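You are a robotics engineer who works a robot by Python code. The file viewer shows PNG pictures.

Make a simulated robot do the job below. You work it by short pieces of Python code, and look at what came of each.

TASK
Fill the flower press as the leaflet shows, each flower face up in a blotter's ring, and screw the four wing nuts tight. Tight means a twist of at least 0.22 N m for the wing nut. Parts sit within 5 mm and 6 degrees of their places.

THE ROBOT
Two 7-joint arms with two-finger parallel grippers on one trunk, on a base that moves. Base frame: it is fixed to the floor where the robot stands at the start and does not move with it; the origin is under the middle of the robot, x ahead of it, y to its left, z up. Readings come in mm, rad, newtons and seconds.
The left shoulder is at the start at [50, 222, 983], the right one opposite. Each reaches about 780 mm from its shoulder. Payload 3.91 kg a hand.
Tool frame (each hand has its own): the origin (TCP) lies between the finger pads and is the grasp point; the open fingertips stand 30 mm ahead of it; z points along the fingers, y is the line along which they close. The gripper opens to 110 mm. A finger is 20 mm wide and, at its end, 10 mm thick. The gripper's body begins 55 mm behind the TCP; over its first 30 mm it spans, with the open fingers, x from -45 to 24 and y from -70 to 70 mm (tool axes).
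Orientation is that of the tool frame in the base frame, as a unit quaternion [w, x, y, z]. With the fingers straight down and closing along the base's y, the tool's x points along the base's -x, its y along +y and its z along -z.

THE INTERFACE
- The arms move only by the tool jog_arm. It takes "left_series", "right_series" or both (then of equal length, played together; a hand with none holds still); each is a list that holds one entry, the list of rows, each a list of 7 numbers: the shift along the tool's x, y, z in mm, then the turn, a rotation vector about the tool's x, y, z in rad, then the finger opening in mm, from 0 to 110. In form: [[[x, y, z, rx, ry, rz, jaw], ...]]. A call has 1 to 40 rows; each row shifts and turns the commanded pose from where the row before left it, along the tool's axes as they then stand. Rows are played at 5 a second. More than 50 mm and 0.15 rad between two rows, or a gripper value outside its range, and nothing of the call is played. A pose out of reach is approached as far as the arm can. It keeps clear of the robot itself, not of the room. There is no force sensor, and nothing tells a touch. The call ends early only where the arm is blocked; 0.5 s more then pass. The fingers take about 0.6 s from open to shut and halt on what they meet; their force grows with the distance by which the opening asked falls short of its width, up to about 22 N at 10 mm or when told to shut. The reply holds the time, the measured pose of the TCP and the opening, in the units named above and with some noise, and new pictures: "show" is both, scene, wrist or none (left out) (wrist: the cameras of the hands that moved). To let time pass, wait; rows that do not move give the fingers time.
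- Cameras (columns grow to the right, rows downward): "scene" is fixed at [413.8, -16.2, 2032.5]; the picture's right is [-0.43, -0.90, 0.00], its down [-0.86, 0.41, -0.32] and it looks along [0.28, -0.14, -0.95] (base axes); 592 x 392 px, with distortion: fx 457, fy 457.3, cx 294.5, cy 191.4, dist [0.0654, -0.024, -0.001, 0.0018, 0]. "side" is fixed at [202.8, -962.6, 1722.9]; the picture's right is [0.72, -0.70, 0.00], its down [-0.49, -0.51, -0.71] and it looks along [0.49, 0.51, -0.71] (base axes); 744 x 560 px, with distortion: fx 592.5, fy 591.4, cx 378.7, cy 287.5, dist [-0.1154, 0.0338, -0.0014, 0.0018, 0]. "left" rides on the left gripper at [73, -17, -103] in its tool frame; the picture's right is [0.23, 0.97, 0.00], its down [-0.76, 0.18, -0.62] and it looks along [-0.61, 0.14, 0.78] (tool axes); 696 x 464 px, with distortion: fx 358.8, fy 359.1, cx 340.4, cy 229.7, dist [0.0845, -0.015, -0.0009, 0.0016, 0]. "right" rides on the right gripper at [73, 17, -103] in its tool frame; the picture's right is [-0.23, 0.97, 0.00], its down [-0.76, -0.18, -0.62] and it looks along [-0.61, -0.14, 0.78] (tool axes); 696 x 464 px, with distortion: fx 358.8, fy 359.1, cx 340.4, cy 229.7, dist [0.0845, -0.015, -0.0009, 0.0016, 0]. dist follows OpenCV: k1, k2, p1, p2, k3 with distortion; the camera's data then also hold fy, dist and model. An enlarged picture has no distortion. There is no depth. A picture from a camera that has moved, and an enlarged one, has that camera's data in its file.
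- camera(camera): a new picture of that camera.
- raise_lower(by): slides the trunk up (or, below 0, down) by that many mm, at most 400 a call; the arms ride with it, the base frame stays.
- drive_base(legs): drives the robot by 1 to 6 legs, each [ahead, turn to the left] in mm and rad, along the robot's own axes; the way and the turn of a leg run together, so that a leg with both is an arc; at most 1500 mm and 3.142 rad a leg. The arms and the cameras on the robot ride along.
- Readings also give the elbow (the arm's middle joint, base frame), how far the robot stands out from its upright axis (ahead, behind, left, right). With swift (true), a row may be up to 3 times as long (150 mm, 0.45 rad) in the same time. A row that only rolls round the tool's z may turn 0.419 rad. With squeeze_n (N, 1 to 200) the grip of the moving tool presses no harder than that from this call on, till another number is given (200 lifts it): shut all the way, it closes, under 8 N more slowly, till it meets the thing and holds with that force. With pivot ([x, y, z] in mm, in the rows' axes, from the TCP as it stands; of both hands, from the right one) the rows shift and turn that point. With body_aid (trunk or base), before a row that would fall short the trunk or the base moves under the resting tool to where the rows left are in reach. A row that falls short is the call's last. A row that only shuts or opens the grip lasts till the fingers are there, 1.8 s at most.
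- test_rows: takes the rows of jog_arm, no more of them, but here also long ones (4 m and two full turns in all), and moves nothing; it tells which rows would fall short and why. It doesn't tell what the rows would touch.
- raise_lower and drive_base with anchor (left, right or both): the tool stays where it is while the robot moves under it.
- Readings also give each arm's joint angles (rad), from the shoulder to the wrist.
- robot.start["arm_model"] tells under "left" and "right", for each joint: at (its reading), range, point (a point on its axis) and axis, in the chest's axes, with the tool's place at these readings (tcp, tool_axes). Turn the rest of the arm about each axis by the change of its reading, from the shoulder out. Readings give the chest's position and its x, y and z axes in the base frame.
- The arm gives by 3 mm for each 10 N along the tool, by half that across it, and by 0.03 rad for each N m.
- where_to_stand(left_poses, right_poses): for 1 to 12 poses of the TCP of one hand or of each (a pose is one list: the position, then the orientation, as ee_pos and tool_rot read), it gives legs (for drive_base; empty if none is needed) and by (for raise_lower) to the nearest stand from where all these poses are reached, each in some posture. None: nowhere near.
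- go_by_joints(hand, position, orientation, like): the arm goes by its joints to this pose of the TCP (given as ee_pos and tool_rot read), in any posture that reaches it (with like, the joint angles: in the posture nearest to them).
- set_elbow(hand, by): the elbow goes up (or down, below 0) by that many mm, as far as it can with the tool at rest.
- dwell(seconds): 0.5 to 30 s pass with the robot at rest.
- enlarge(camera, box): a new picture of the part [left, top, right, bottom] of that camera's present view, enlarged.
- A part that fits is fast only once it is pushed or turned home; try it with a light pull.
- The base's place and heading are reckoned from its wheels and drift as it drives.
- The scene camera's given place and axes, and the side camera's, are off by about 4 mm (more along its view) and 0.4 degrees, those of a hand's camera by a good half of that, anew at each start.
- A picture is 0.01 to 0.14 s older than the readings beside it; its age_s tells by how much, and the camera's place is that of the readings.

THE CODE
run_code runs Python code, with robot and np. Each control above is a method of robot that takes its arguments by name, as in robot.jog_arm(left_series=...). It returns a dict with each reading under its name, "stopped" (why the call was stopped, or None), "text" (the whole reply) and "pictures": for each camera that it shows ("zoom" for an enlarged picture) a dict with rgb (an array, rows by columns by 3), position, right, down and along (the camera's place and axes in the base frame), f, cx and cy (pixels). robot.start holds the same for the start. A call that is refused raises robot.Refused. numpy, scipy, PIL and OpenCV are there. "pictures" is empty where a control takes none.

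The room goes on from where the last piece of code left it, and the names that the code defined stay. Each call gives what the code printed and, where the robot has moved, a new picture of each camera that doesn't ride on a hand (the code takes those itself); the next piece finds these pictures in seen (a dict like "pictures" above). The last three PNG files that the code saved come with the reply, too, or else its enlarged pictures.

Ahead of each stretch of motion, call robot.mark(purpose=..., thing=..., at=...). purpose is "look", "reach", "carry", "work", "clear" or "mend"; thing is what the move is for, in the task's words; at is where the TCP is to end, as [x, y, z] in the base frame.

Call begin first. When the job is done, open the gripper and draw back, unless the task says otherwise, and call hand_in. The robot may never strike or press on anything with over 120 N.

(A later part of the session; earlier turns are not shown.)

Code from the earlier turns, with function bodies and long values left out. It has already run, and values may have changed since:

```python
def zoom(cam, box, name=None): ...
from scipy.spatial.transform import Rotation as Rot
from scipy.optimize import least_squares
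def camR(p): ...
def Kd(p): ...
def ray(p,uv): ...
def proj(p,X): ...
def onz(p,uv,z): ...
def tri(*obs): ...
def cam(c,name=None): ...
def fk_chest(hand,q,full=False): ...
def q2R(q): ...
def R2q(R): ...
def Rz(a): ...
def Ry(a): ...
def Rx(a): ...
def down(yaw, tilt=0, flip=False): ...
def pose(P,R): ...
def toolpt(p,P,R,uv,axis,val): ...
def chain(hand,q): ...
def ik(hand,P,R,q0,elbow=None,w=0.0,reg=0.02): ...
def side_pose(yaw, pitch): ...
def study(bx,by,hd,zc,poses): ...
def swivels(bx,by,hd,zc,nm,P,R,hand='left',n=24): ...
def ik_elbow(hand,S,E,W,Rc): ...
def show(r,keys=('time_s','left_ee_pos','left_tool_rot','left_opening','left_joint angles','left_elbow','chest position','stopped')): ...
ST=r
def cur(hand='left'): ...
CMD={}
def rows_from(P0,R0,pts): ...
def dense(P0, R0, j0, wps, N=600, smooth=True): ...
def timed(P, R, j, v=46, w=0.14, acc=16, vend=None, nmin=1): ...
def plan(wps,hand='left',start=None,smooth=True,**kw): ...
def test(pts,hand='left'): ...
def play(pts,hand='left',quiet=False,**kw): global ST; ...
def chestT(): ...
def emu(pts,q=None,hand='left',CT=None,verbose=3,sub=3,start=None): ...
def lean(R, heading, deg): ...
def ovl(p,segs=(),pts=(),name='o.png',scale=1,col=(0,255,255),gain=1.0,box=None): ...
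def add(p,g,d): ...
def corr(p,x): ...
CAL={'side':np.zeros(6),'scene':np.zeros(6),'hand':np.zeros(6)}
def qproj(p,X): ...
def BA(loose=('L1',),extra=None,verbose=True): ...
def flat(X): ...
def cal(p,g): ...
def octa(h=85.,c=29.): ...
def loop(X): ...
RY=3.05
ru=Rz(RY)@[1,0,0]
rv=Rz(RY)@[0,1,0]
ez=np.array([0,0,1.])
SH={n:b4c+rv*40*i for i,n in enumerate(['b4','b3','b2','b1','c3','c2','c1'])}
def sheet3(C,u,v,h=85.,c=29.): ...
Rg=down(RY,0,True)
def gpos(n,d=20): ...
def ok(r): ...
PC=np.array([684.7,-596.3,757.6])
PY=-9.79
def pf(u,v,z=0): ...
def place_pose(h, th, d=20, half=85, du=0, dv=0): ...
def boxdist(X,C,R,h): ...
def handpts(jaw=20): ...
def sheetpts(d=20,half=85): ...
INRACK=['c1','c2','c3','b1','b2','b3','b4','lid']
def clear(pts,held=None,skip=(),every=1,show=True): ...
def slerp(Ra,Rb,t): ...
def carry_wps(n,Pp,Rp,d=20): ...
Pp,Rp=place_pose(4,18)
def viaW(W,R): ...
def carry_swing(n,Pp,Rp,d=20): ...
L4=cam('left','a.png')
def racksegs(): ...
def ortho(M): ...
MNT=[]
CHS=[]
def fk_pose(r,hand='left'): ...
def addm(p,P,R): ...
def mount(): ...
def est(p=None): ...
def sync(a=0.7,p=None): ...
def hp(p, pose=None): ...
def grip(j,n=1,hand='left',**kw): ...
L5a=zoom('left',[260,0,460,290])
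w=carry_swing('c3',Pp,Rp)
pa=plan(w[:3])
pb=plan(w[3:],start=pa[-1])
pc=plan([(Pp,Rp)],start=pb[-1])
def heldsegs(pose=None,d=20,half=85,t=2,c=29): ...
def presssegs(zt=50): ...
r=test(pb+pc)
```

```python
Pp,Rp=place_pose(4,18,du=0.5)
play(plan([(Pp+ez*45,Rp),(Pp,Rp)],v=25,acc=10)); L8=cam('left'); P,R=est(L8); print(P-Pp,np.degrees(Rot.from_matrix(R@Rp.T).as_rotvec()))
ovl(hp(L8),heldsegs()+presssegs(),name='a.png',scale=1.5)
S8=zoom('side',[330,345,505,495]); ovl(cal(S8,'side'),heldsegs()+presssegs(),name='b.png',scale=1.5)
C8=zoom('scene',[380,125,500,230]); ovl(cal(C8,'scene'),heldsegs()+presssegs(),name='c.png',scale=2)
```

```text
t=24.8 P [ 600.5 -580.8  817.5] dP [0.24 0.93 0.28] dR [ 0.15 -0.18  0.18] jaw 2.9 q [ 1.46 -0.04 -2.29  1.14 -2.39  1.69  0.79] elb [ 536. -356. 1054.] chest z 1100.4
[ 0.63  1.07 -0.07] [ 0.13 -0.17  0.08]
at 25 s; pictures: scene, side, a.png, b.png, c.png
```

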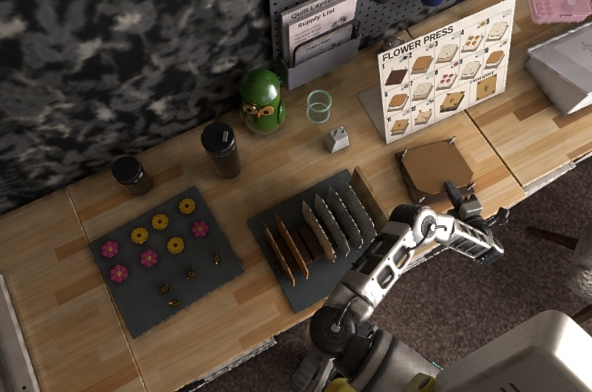

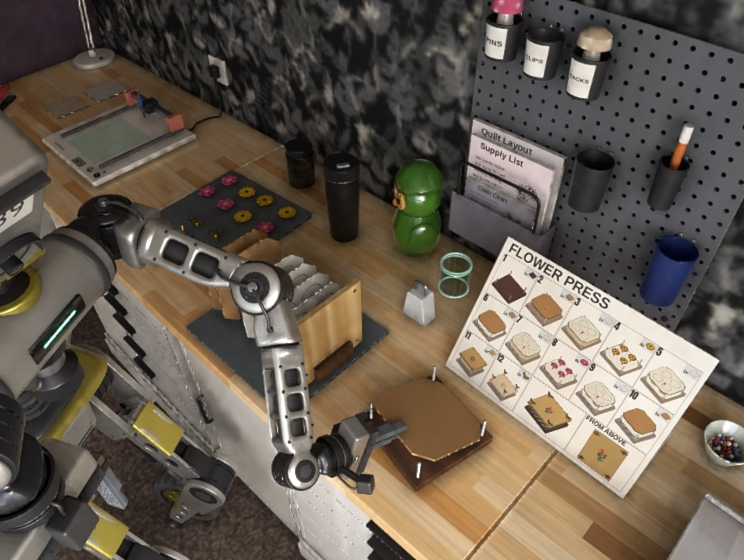

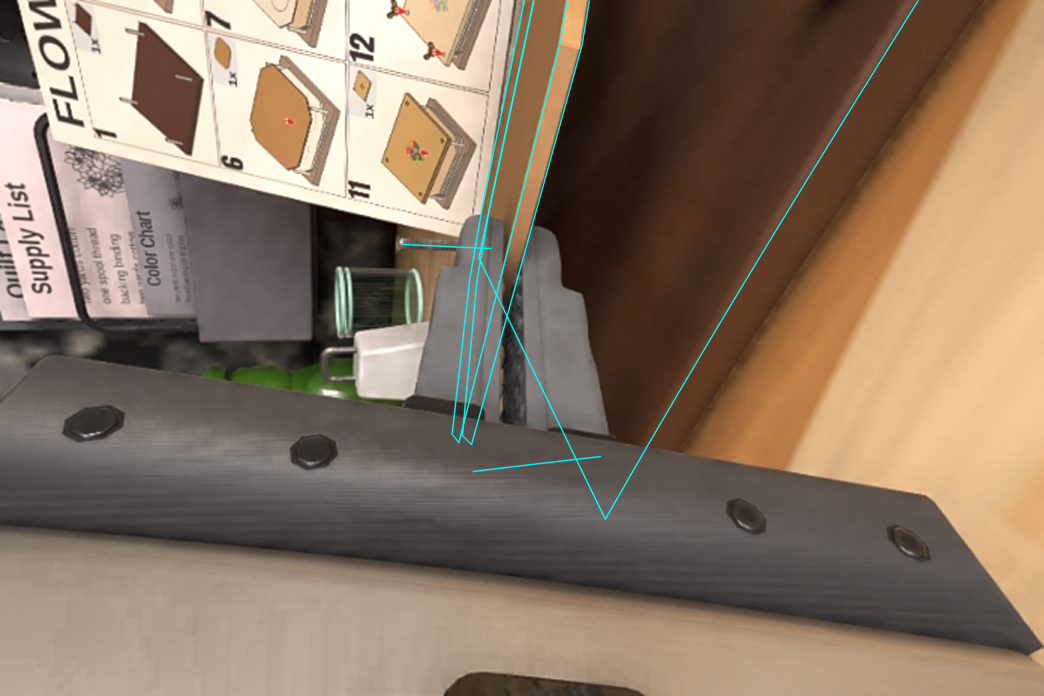

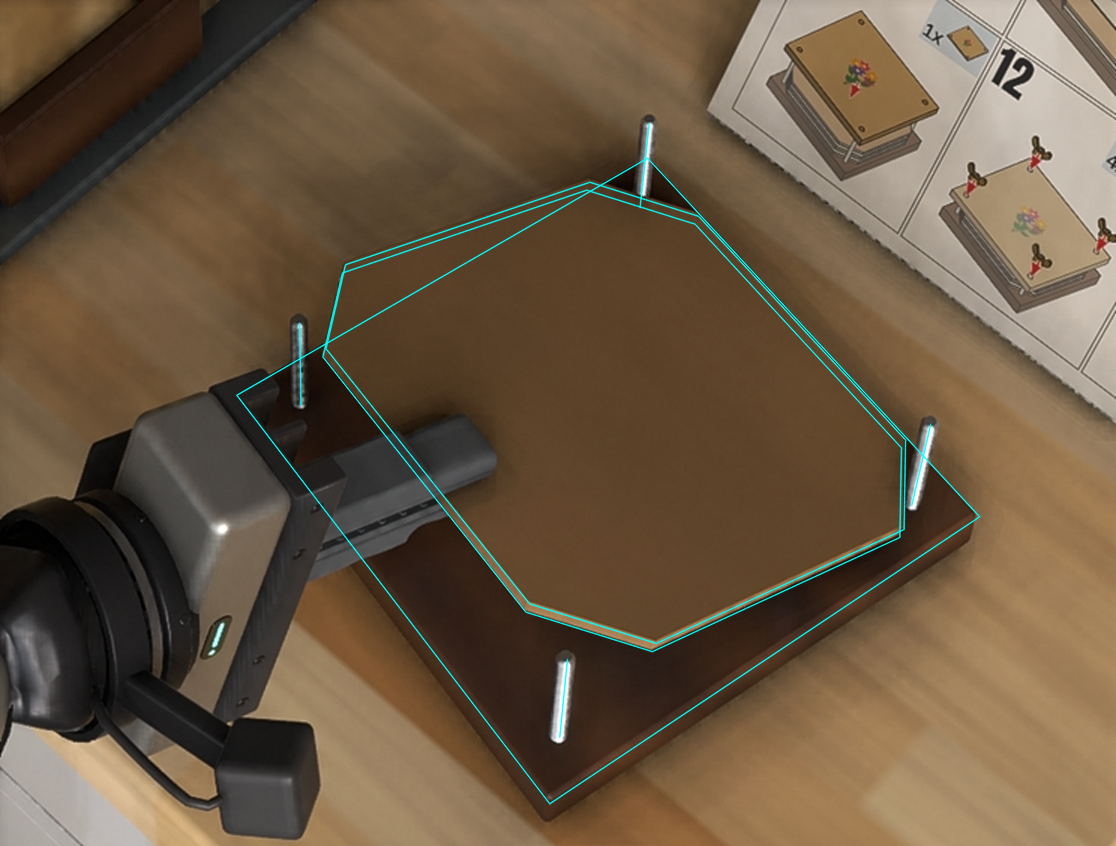

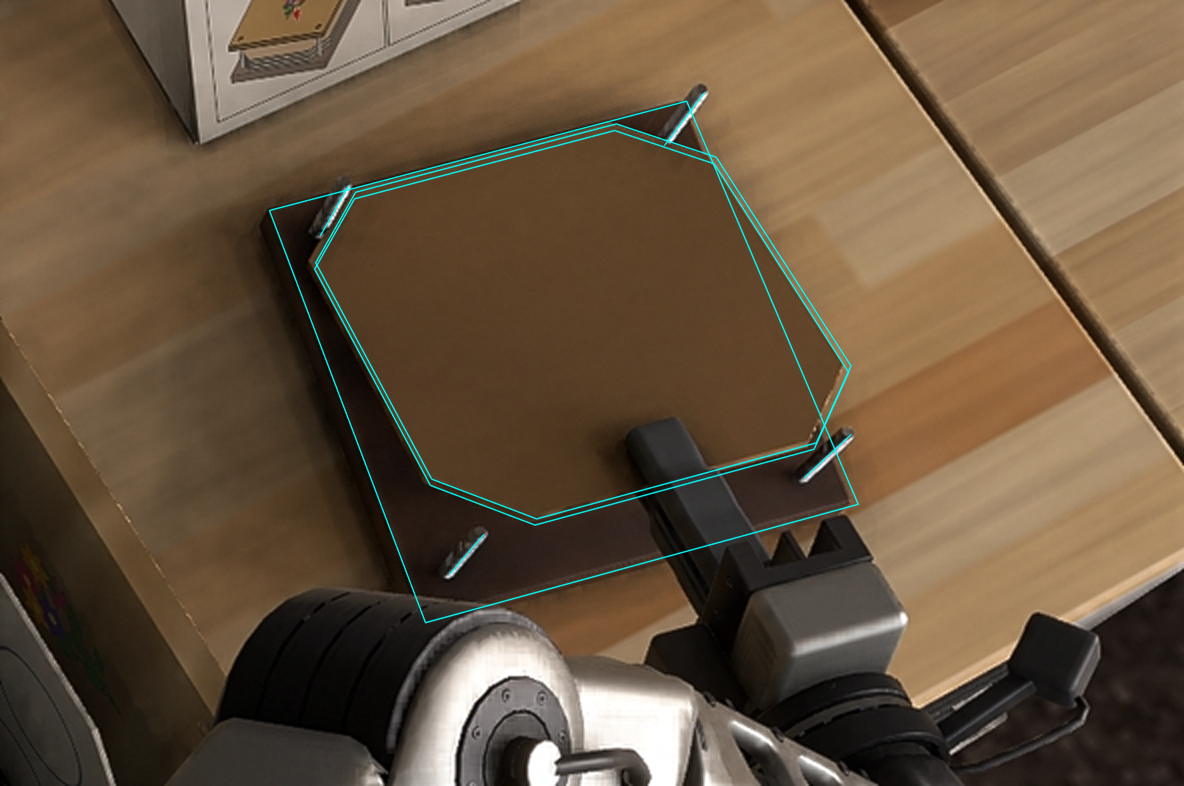

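```python
pu=Rz(PY)@[1,0,0]; pv=Rz(PY)@[0,1,0]
def release_pts(t,gap=2.0,th=18,d=20,floor=2.5,dv=0,n=4,back=27):
    P,R=CMD['left']; T=np.radians(th)
    phe=np.arcsin((floor+d*np.sin(T)+10*np.cos(T))/170); pts=[]
    for k in range(1,n+1):
        ph=T+(phe-T)*k/n; dE=170*np.array([np.cos(T)-np.cos(ph),np.sin(ph)-np.sin(T)]); s=-(dE[1]-gap)/np.cos(T)
        pts.append((P+pu*(dE[0]+s*np.sin(T))+pv*dv*k/n,R,t+2*s))
    pts.append(pts[-1]); Pe,_,j=pts[-1]
    for f in (0.2,0.55,1.0): pts.append((Pe-pu*back*f+ez*1.0*f,R,j))
    return pts
robot.mark(purpose='clear',thing='first cardboard',at=[float(v) for v in Pp-pu*45+ez*40])
pts=release_pts(4,dv=-0.8); print([(p[0].round(1),round(p[2],1)) for p in pts])
pts+=plan([(pts[-1][0]-pu*15+ez*45,Rp,50)],start=pts[-1])
play(pts)
def stacksegs(z,du=0,dv=0,a=0): return loop([pf(*(Rz(a)[:2,:2]@p+[du,dv]),z) for p in octa()])
S9=zoom('side',[350,355,505,495]); ovl(cal(S9,'side'),stacksegs(4),name='b.png',scale=1.5)
C9=zoom('scene',[385,128,490,218]); ovl(cal(C9,'scene'),stacksegs(4),name='c.png',scale=2)
```

```text
[(array([ 601.1, -582.1,  817.2]), np.float64(25.9)), (array([ 601.8, -582.4,  817.2]), np.float64(43.9)), (array([ 602.9, -582.8,  817.2]), np.float64(62.1)), (array([ 604.5, -583.3,  817.2]), np.float64(80.4)), (array([ 604.5, -583.3,  817.2]), np.float64(80.4)), (array([ 599.2, -582.4,  817.4]), np.float64(80.4)), (array([ 589.9, -580.8,  817.8]), np.float64(80.4)), (array([ 577.9, -578.7,  818.2]), np.float64(80.4))]
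t=27.9 P [ 565.  -575.1  863.4] dP [1.87 1.04 0.18] dR [ 0.32  0.22 -0.01] jaw 49.8 q [ 1.57 -0.04 -2.21  1.3  -2.33  1.82  0.79] elb [ 535. -361. 1084.] chest z 1100.3
at 28 s; pictures: scene, side, b.png, c.png
```

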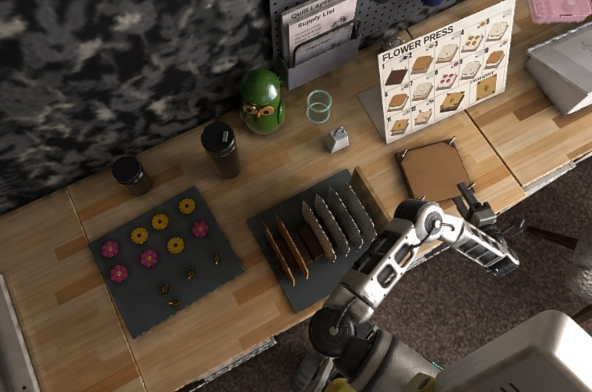

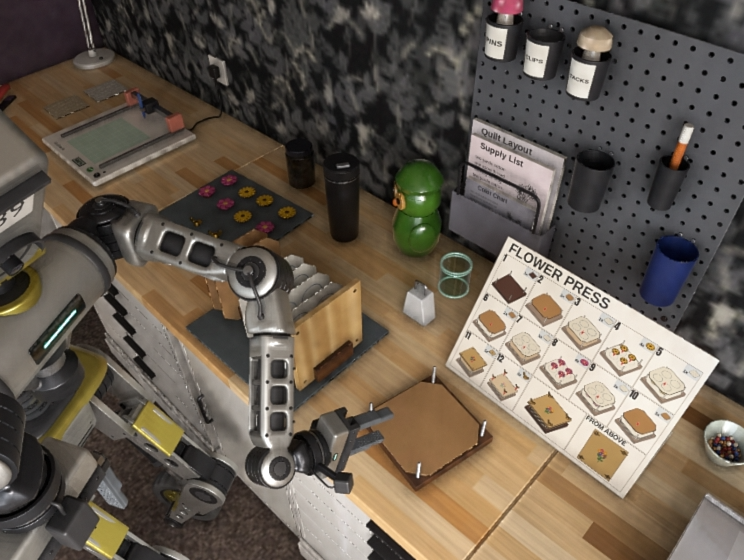

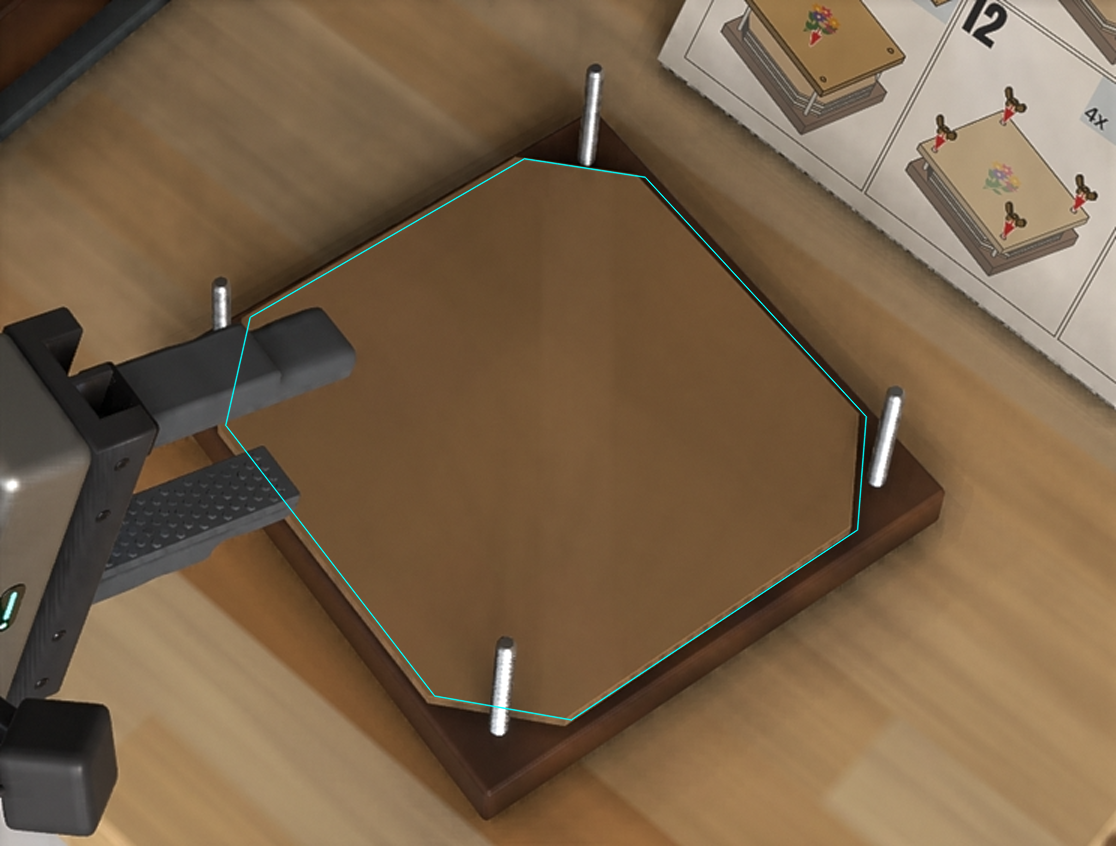

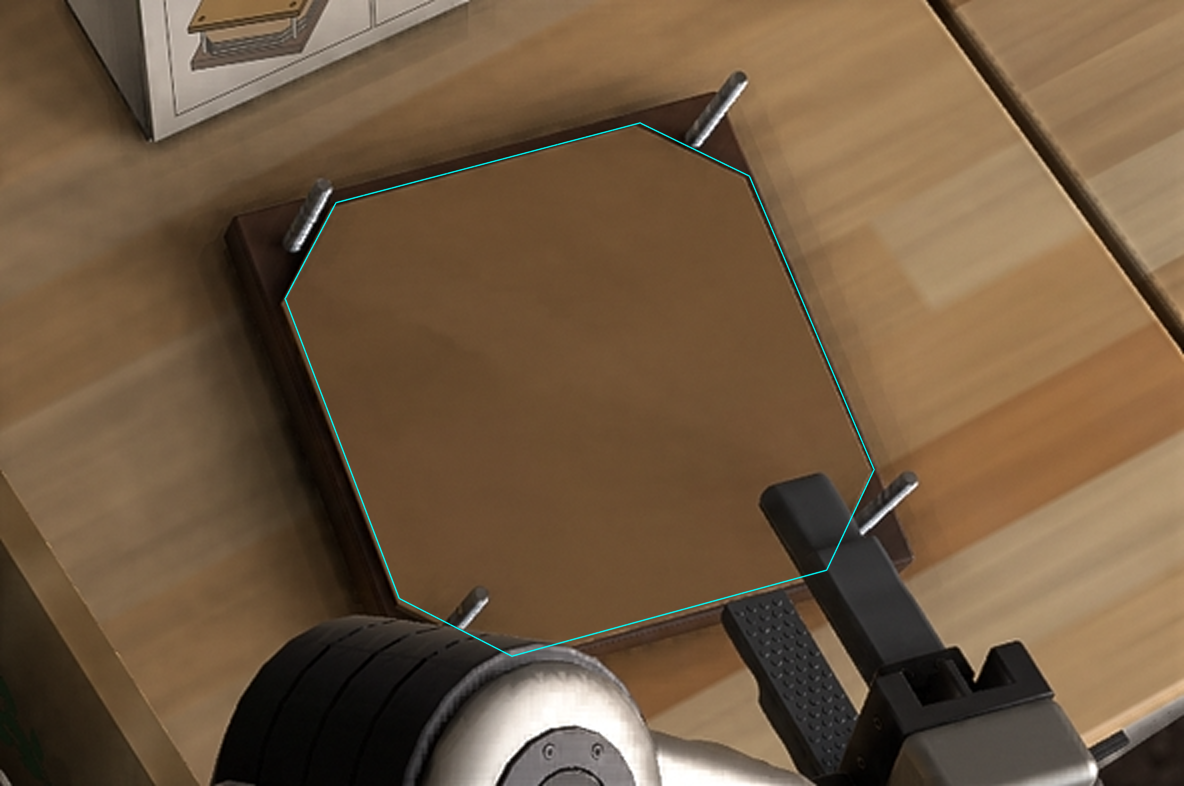

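```python
from scipy.ndimage import map_coordinates, gaussian_filter
def edge_obs(p,X,Tn,rng=8,thr=4.0,mask=None):
    # for 3D points X with tangents Tn: image point of the strongest colour step along the normal
    im=gaussian_filter(p['rgb'].astype(float),(1,1,0)); uv=qproj(p,X); t=qproj(p,X+Tn*0.5)-uv; t/=np.linalg.norm(t,axis=1)[:,None]; n=np.stack([-t[:,1],t[:,0]],1)
    s=np.arange(-rng,rng+.01,.25); out=[]
    for i in range(len(X)):
        Q=uv[i]+s[:,None]*n[i]
        if Q.min()<2 or Q[:,0].max()>im.shape[1]-3 or Q[:,1].max()>im.shape[0]-3: continue
        v=np.mean([np.stack([map_coordinates(im[...,c],[Q[:,1]+k*t[i,1],Q[:,0]+k*t[i,0]],order=1) for c in range(3)],1) for k in(-2,0,2)],0)
        g=np.linalg.norm(np.gradient(v,.25,axis=0),axis=1); k=g.argmax()
        if g[k]>thr and 0<k<len(s)-1: out.append((i,Q[k],n[i]))
    return out
def fit_edges(pics,model,x0,sig,rngs=(12,6,4),thr=3.0,verbose=True):
    # model(x,p)->(X,T)
    x0=np.array(x0,float); x=x0.copy()
    for rng in rngs:
        ob=[edge_obs(p,*model(x,p),rng=rng,thr=thr) for p in pics]
        def f(y):
            r=[]
            for p,o in zip(pics,ob):
                if not o: continue
                uv=qproj(p,model(y,p)[0][[a[0] for a in o]]); r.append(((uv-np.array([a[1] for a in o]))*np.array([a[2] for a in o])).sum(1))
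            return np.concatenate(r+[(y-x0)/np.array(sig)])
        s=least_squares(f,x,loss='cauchy',f_scale=1.0); x=s.x
    if verbose: print('fit',x,'n',[len(o) for o in ob],'med',np.median(np.abs(s.fun)).round(2))
    return x
def poly_model(V,n=14,lo=.1,hi=.9):
    X=[];T=[]
    for a,b in loop(V):
        for f in np.linspace(lo,hi,n): X.append(a+(b-a)*f); T.append((b-a)/np.linalg.norm(b-a))
    return np.array(X),np.array(T)
def stack_model(t):
    def m(x,p):
        V=np.array([pf(*(Rz(x[2])[:2,:2]@q+x[:2]),x[3]) for q in octa()]); X,T=poly_model(V)
        out=np.cross(T,ez); facing=((p['position']-X)*out).sum(1)>0
        X=X-ez*t*facing[:,None]; return X,T
    return m
x=fit_edges([cal(S9,'side'),cal(C9,'scene')],stack_model(4),[-1,0.5,0,4],[5,5,5,2])
sync(0.6)
def carry_up(n,Pp,Rp,d=20):
    G=gpos(n,d); R2=lean(Rg,RY,22)
    return [(G+ez*57,Rg),(G+ru*35+ez*178,R2),(np.array([700,-430,1095]),slerp(R2,Rp,0.5)),(np.array([625,-540,995]),slerp(R2,Rp,0.9)),(Pp+ez*60,Rp)]
Pp,Rp=place_pose(4+2+0.75,18,du=0.5,dv=-0.5)
p1=plan([((590,-500,985),slerp(Rp,Rg,0.45)),(gpos('b4')+ez*65-rv*15-ru*5,slerp(Rp,Rg,0.93)),(gpos('b4')+ez*36,Rg,20)])
p2=plan([(gpos('b4'),Rg)],start=p1[-1]); p3=plan(carry_up('b4',Pp,Rp),start=p2[-1]); p4=plan([(Pp,Rp)],start=p3[-1])
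clear(p1); clear(p3+p4,sheetpts(),skip=('b4',)); r=test(p1+p2+p3+p4)
```

```text
fit [-1.76  1.19  0.37  4.91] n [98, 103] med 0.78
sync [1.26 0.6  0.05] [ 0.29  0.25 -0.14]
{('hand', 'b3'): (24.1, 17), ('hand', 'b4'): (17.9, 17), ('hand', 'lid'): (15.9, 17)}
{('hand', 'b3'): (18.0, 1), ('hand', 'lid'): (14.7, 1), ('held', 'b3'): (28.6, 7), ('held', 'lid'): (21.4, 11), ('held', 'table'): (22.3, 1)}
45 rows: every row is in reach
at 28 s; pictures: scene, side
```

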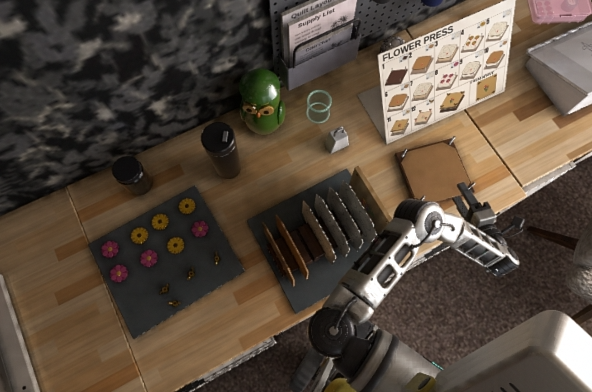

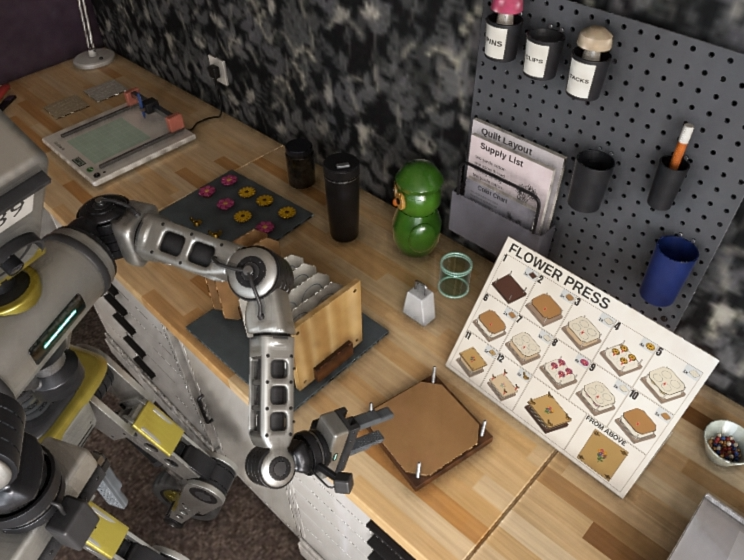

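```python
robot.mark(purpose='reach',thing='first blotter',at=[float(v) for v in gpos('b4')])
play(p1); sync(0.8); La=zoom('left',[220,20,460,290])
ovl(hp(La),racksegs(),name='b.png',scale=1.5,gain=1.2)
```

```text
t=31.8 P [ 656.  -309.7  963.7] dP [-1.1 -0.1  1. ] dR [ 0.23 -0.11  0.16] jaw 20.3 q [ 2.09  1.29 -1.97  2.07 -1.4   1.6   1.85] elb [ 701.  -22. 1143.] chest z 1099.9
sync [-1.14  0.2   0.79] [ 0.17 -0.07  0.07]
at 32 s; pictures: scene, side, b.png
```

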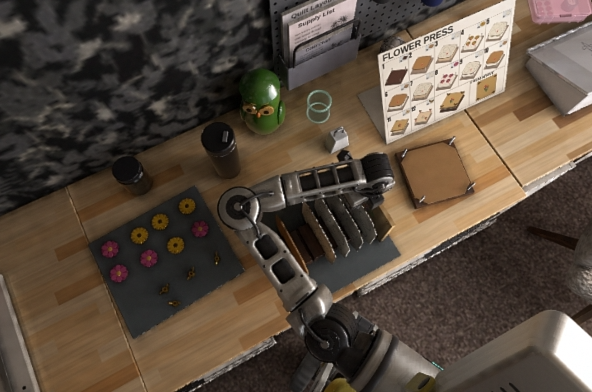

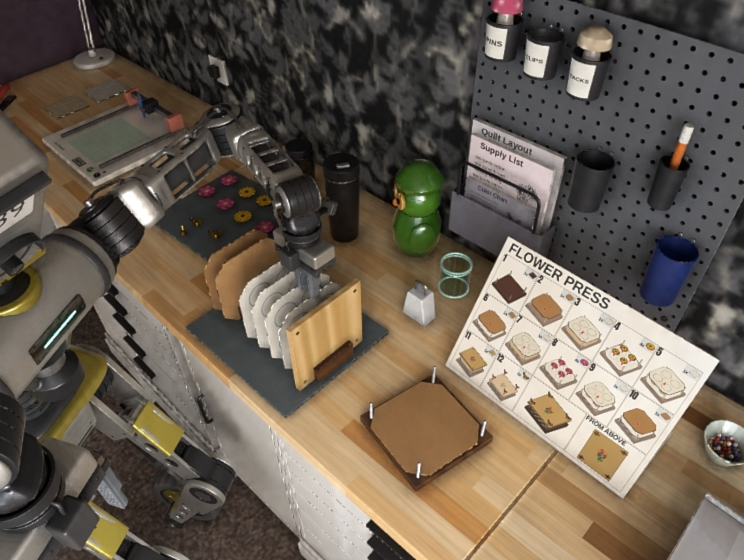

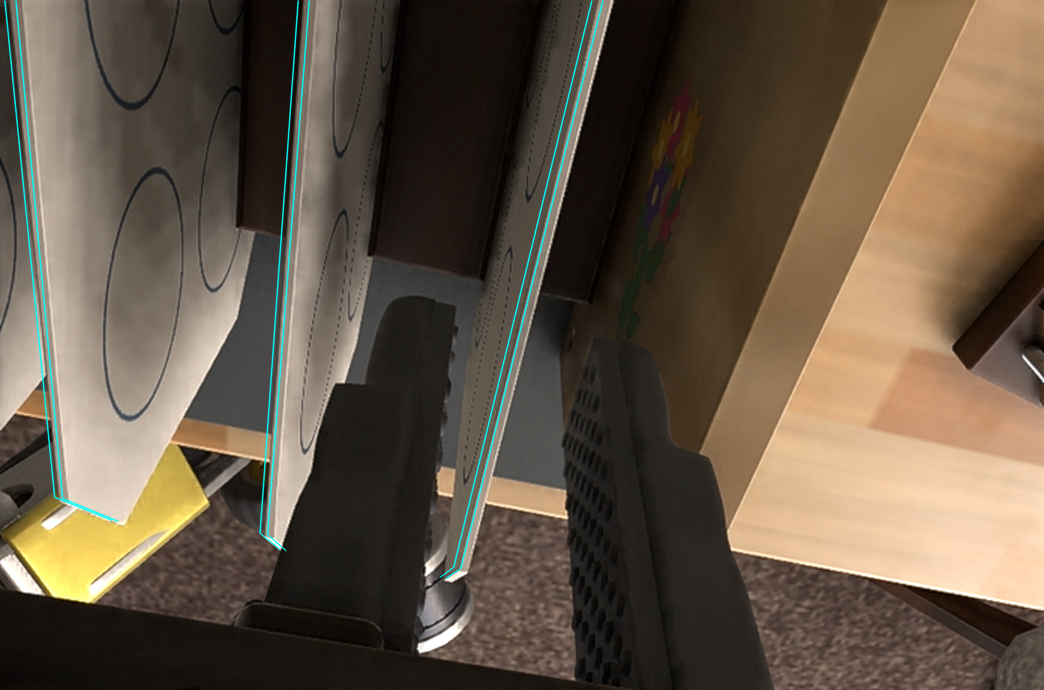

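```python
SH['b4']=SH['b4']-rv*1.2
play(plan([(gpos('b4'),Rg)])); r=grip(0,2)
La=zoom('left',[260,0,460,290]); ovl(hp(La),heldsegs(t=.75),name='a.png',scale=1.5,gain=1.2)
INRACK.remove('b4')
robot.mark(purpose='carry',thing='first blotter',at=[float(v) for v in Pp])
p3=plan(carry_up('b4',Pp,Rp)); clear(p3,sheetpts())
def look_place(t,half=85,c=29,names=('b.png','c.png')):
    S=cal(zoom('side',[320,310,505,495]),'side'); C=cal(zoom('scene',[380,125,500,230]),'scene')
    def m(x,p):
        P,R=CMD['left']; C0_=P+R[:,2]*(half+30-20)+pu*x[0]+pv*x[1]+ez*x[2]; Rr=R@Ry(-x[3])@Rx(x[4])@Rz(x[5])
        X,T=poly_model(sheet3(C0_,Rr[:,0],Rr[:,2],half,c)) if c else poly_model(np.array([C0_+Rr[:,0]*a*half+Rr[:,2]*b*half for a,b in((1,1),(-1,1),(-1,-1),(1,-1))]),24)
        out=X-C0_; out=out-T*(out*T).sum(1)[:,None]; facing=((p['position']-X)*out).sum(1)>0
        return X+Rr[:,1]*np.where(facing,t/2,-t/2)[:,None],T
    x=fit_edges([S,C],m,np.zeros(6),[4,4,1,3,.5,.5])
    ovl(S,heldsegs(t=t/2,half=half,c=c)+presssegs(),name=names[0],scale=1.3); ovl(C,heldsegs(t=t/2,half=half,c=c)+presssegs(),name=names[1],scale=1.6)
    return x
if 0.3<ST['left_opening']<3 and ok(test(p3)):
    play(p3); sync(0.8); x=look_place(1.5)
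```

```text
t=33.0 P [ 656.  -311.2  927. ] dP [-1.16 -0.4   0.3 ] dR [0.11 0.   0.16] jaw 20.3 q [ 2.07  1.29 -2.07  2.08 -1.46  1.49  1.85] elb [ 701.  -29. 1134.] chest z 1097.1
t=33.8 P [ 656.1 -310.9  927. ] dP [-1.06 -0.1   0.3 ] dR [0.11 0.12 0.04] jaw 1.2 q [ 2.07  1.29 -2.07  2.08 -1.46  1.49  1.85] elb [ 701.  -23. 1140.] chest z 1097.1
{('hand', 'b3'): (29.2, 1), ('hand', 'lid'): (23.2, 1), ('held', 'b3'): (29.6, 7), ('held', 'lid'): (21.3, 11), ('held', 'table'): (22.3, 1)}
22 rows: every row is in reach
t=38.7 P [ 599.  -581.5  880.6] dP [-1.17  0.72  0.63] dR [0.15 0.07 0.06] jaw 1.2 q [ 1.68 -0.04 -2.35  1.3  -2.21  1.69  0.8 ] elb [ 537. -359. 1116.] chest z 1099.8
sync [-1.34  0.69  0.35] [ 0.11  0.17 -0.04]
fit [ 2.44  4.53 -2.04  3.06  0.01  0.31] n [112, 111] med 0.44
at 39 s; pictures: scene, side, a.png, b.png, c.png
```

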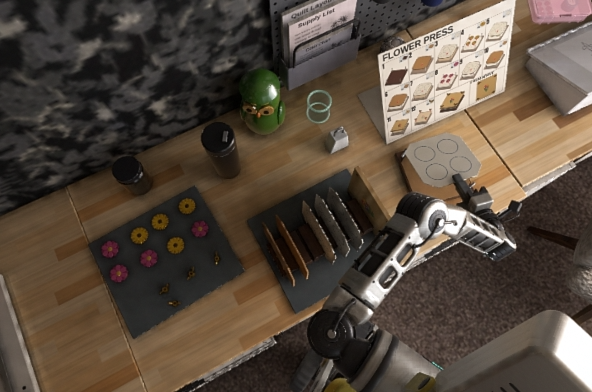

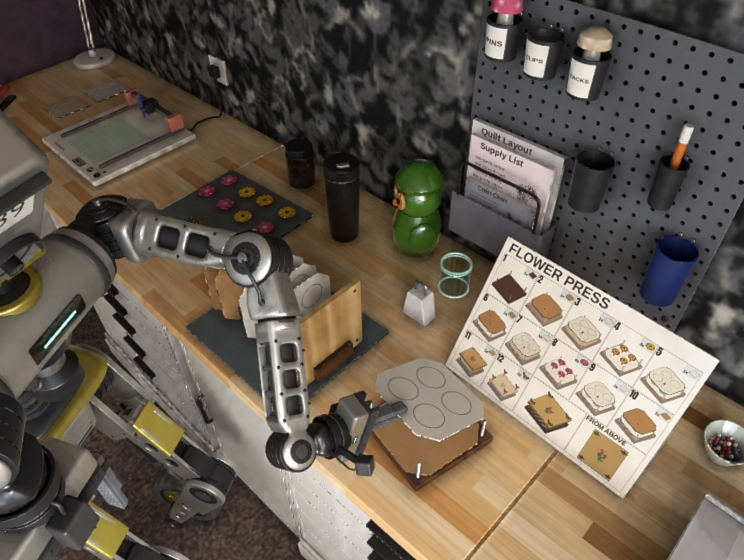

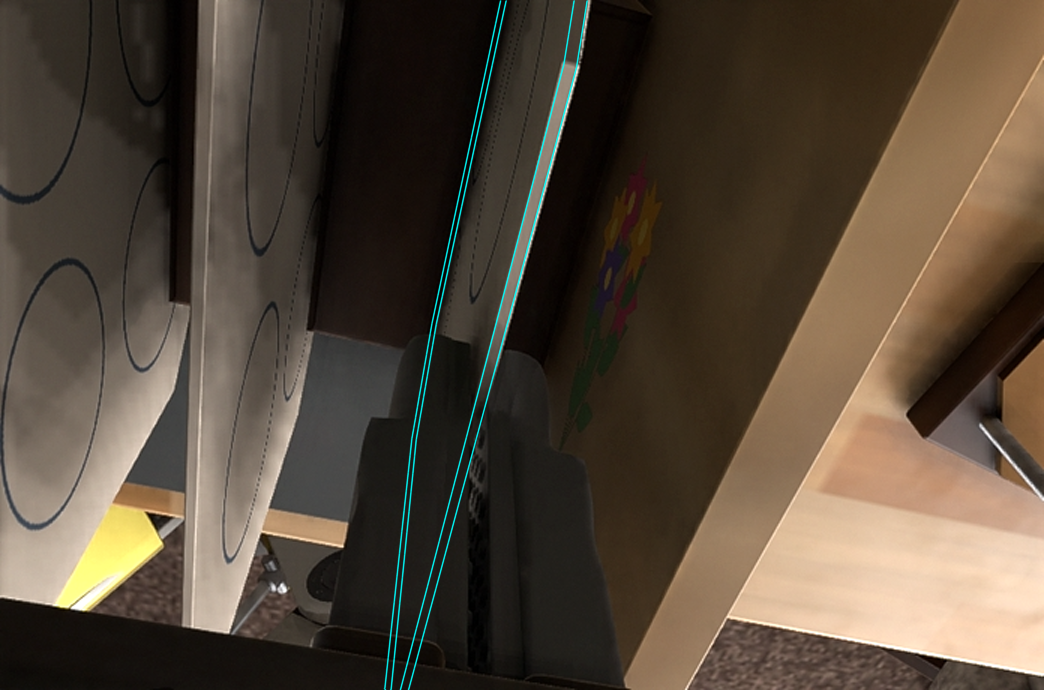

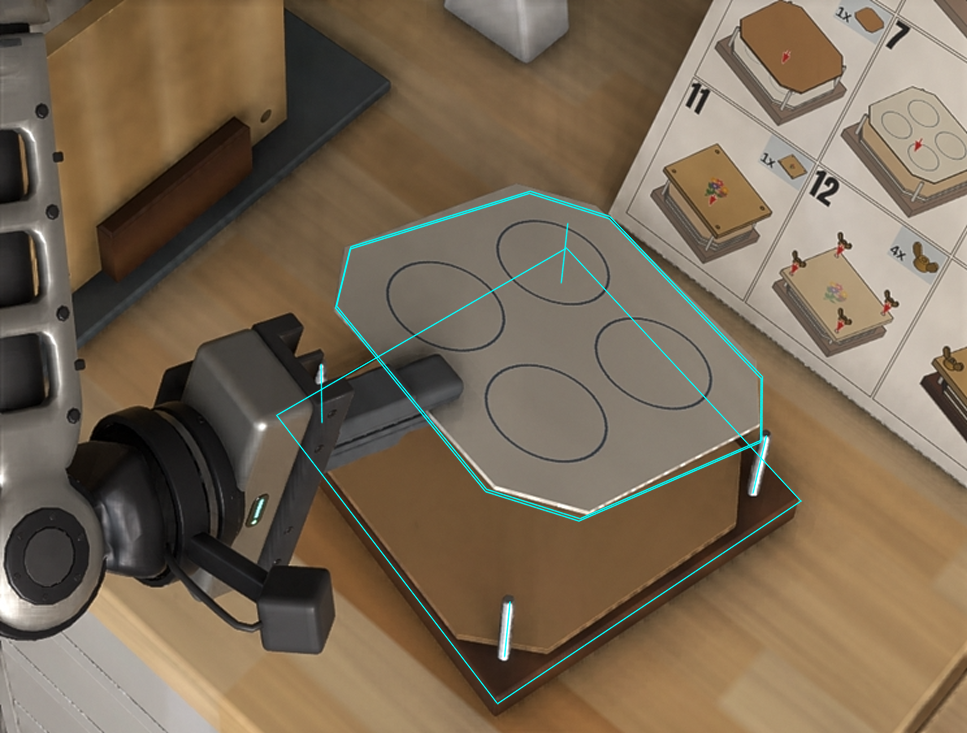

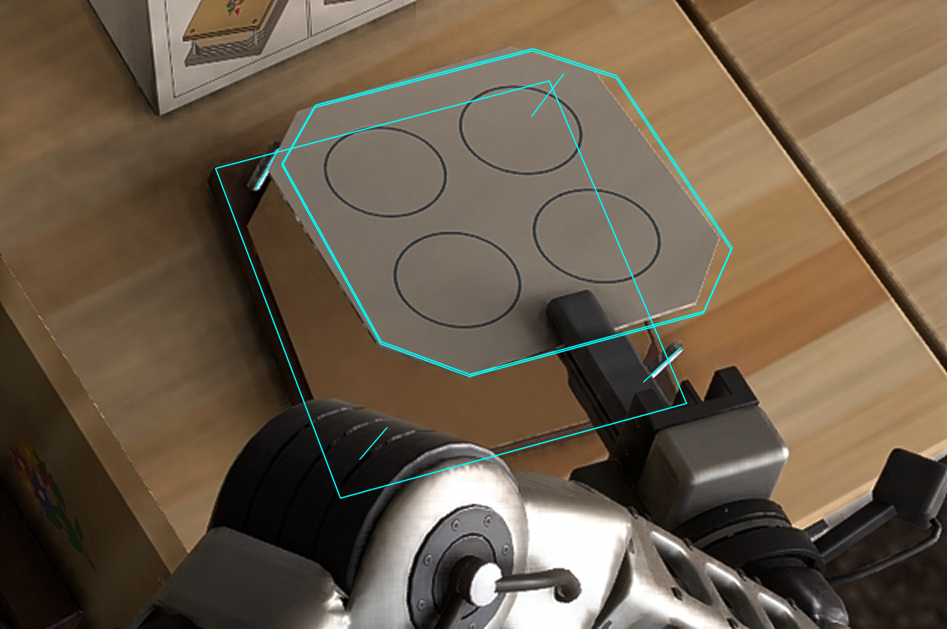

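```python
La=zoom('left',[260,0,460,290]); 
def held_pose(x,half=85,d=20):
    P,R=CMD['left']; return P+R[:,2]*(half+30-d)+pu*x[0]+pv*x[1]+ez*x[2], R@Ry(-x[3])@Rx(x[4])@Rz(x[5])
def sheetsegs(C,Rr,t,half=85,c=29): return loop(sheet3(C-Rr[:,1]*t/2,Rr[:,0],Rr[:,2],half,c))+loop(sheet3(C+Rr[:,1]*t/2,Rr[:,0],Rr[:,2],half,c))
x=look_place(1.5)
Cs,Rs=held_pose(x); P,R=CMD['left']; print(R.T@(Cs-P))
ovl(hp(La),sheetsegs(Cs,Rs,1.5)+presssegs(),name='a.png',scale=1.5)
ovl(cal(zoom('side',[350,335,505,470]),'side'),sheetsegs(Cs,Rs,1.5)+presssegs(),name='b.png',scale=1.3)
ovl(cal(zoom('scene',[385,125,495,215]),'scene'),sheetsegs(Cs,Rs,1.5)+presssegs(),name='c.png',scale=1.6)
```

```text
fit [ 2.41  4.51 -1.99  3.06  0.01  0.32] n [112, 111] med 0.43
[-4.51  1.14 97.91]
at 39 s; pictures: a.png, b.png, c.png
```

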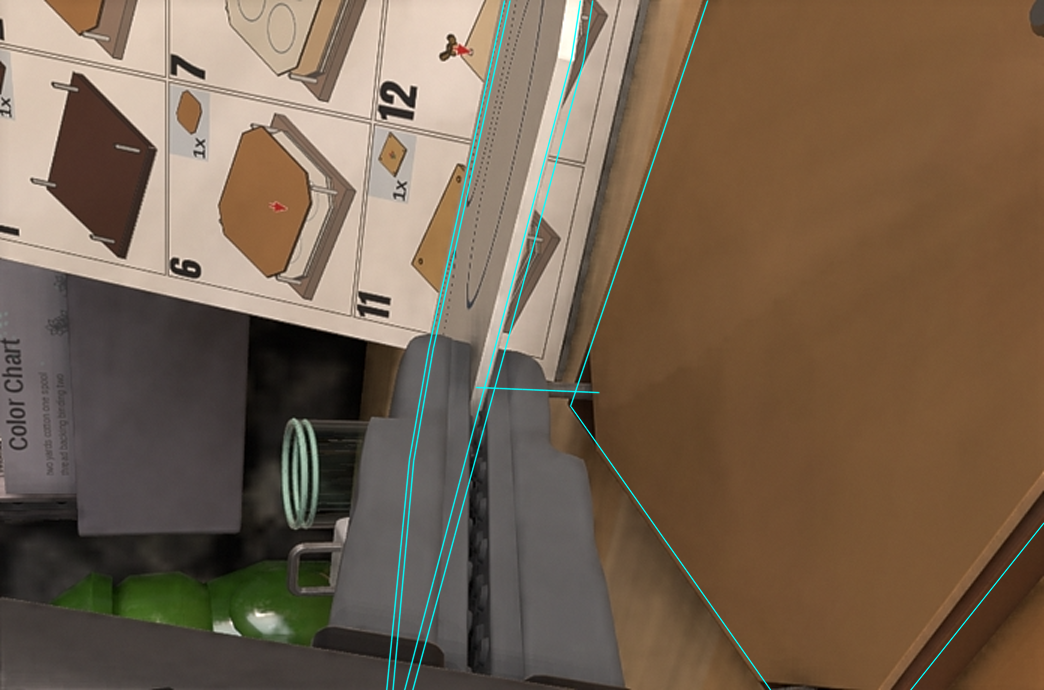

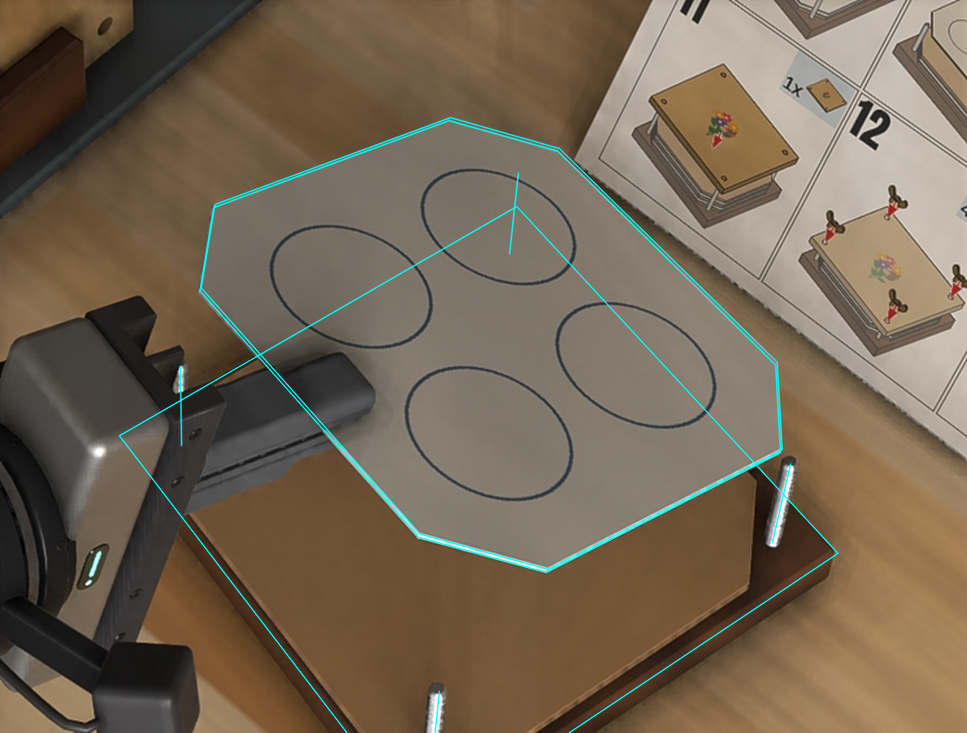

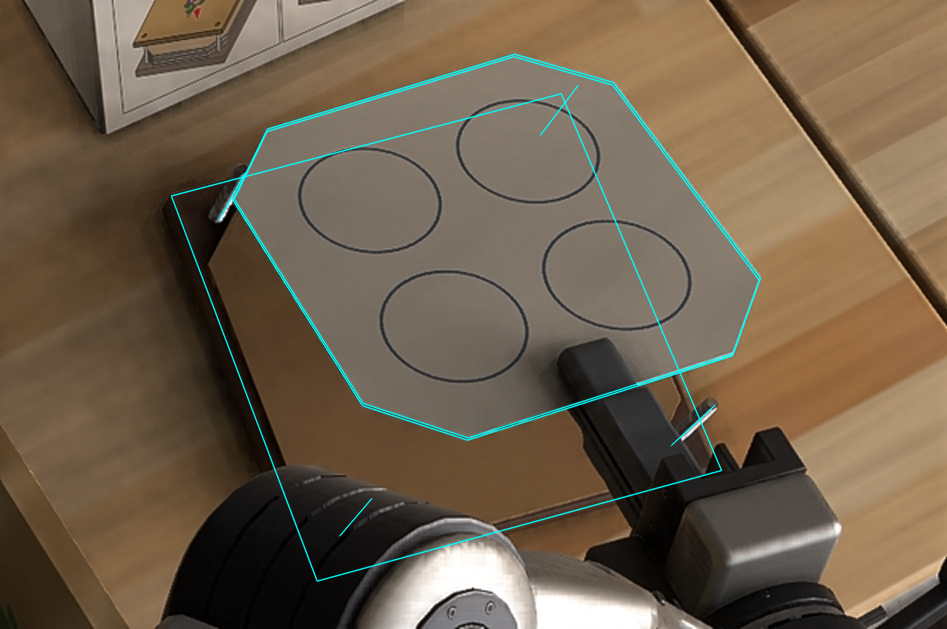

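```python
def corrected_place(x,h,th=18,du=0.5,dv=0,half=85):
    x=np.array(x); x[4:]*=0.5
    Cs,Rs=held_pose(x,half); P,R=CMD['left']; Rt=side_pose(PY,th); Ct=pf(half+du,dv,h)-Rt[:,2]*half
    D=Rt@Rs.T; return Ct+D@(P-Cs), D@R
Pq,Rq=corrected_place(x,4+2+0.75,du=0.3,dv=-0.3); print(Pq)
play(plan([(Pq+ez*48,Rq),(Pq,Rq)],v=25,acc=10))
x2=look_place(1.5); Cs,Rs=held_pose(x2); print('sheet far edge',Rz(-PY)@(Cs+Rs[:,2]*85-PC),'yaw',np.degrees(np.arctan2(Rs[1,2],Rs[0,2]))-PY)
```

```text
[ 597.66 -580.84  821.99]
t=39.8 P [ 598.4 -583.1  822.5] dP [ 0.74 -2.26  0.51] dR [0.08 0.09 0.25] jaw 1.2 q [ 1.54 -0.04 -2.36  1.22 -2.34  1.65  0.85] elb [ 537. -359. 1068.] chest z 1094.0
fit [ 2.57  3.67 -0.98  3.02  0.09  0.29] n [107, 102] med 0.49
sheet far edge [85.27 -1.04  7.97] yaw -0.04579590011923074
at 40 s; pictures: scene, side, b.png, c.png
```

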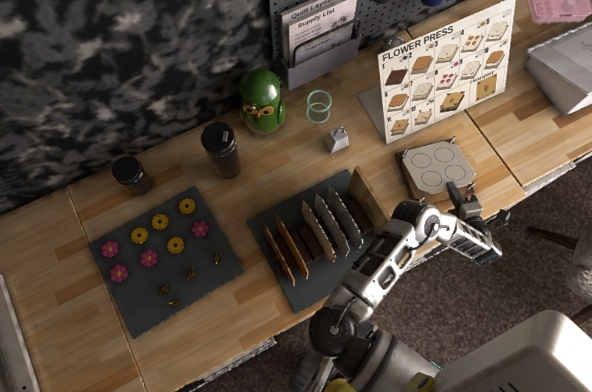

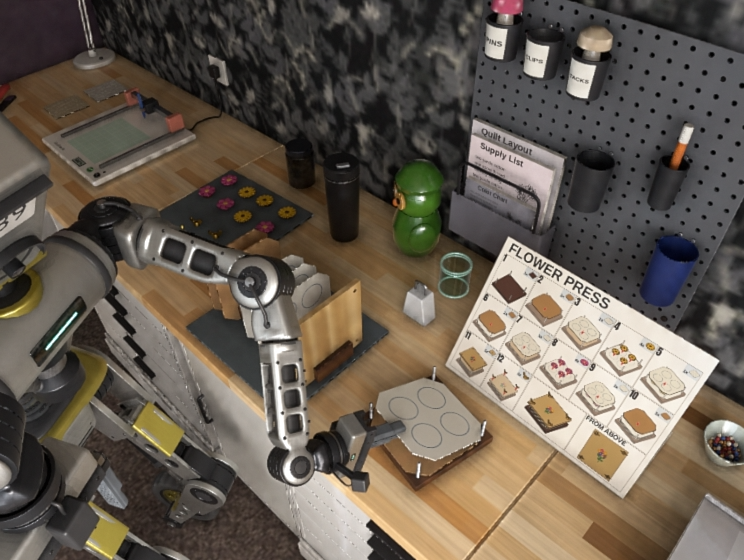

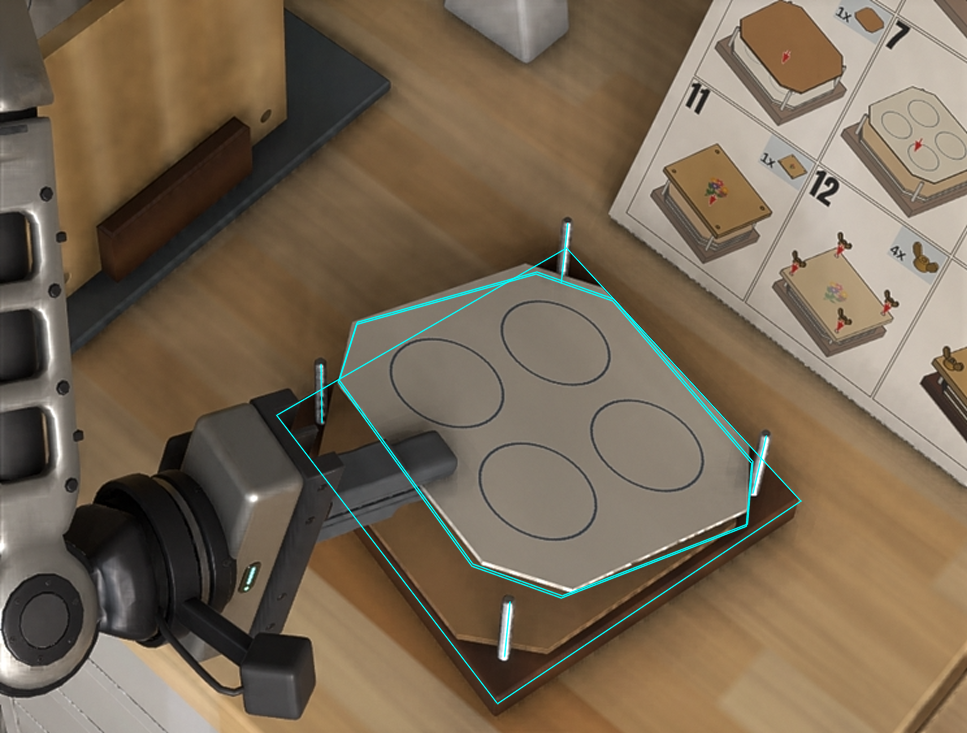

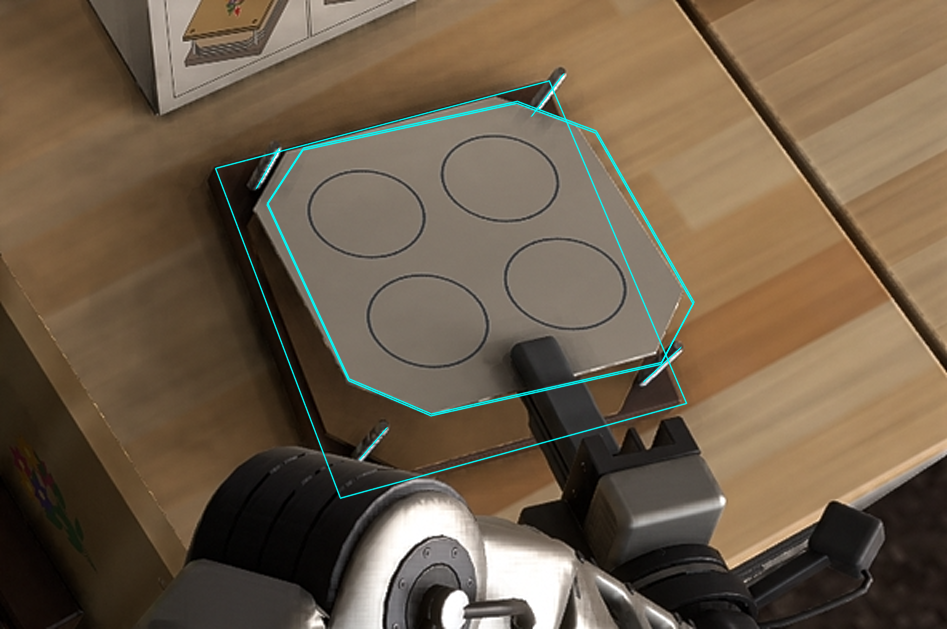

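```python
robot.mark(purpose='clear',thing='first blotter',at=[float(v) for v in Pq-pu*45+ez*40])
pts=release_pts(1.5,gap=2.5,d=17.5,dv=0.5,back=25)
pts+=plan([(pts[-1][0]-pu*15+ez*45,Rq,55)],start=pts[-1])
play(pts)
def look_stack(z,t,show=True):
    S=cal(zoom('side',[350,355,505,495]),'side'); C=cal(zoom('scene',[385,128,490,218]),'scene')
    x=fit_edges([S,C],stack_model(t),[-1,0,0,z],[4,4,4,3])
    if show:
        ovl(S,stacksegs(x[3],*x[:3]),name='b.png',scale=1.3); ovl(C,stacksegs(x[3],*x[:3]),name='c.png',scale=1.6)
    return x,S,C
xb,Sb1,Cb1=look_stack(6,1.5)
```

```text
t=42.8 P [ 564.3 -574.   869.7] dP [1.25 0.36 1.71] dR [0.06 0.07 0.15] jaw 54.5 q [ 1.65 -0.05 -2.29  1.37 -2.28  1.77  0.85] elb [ 534. -359. 1105.] chest z 1094.0
fit [-1.56  0.79 -0.09  6.32] n [102, 101] med 0.6
at 43 s; pictures: scene, side, b.png, c.png
```

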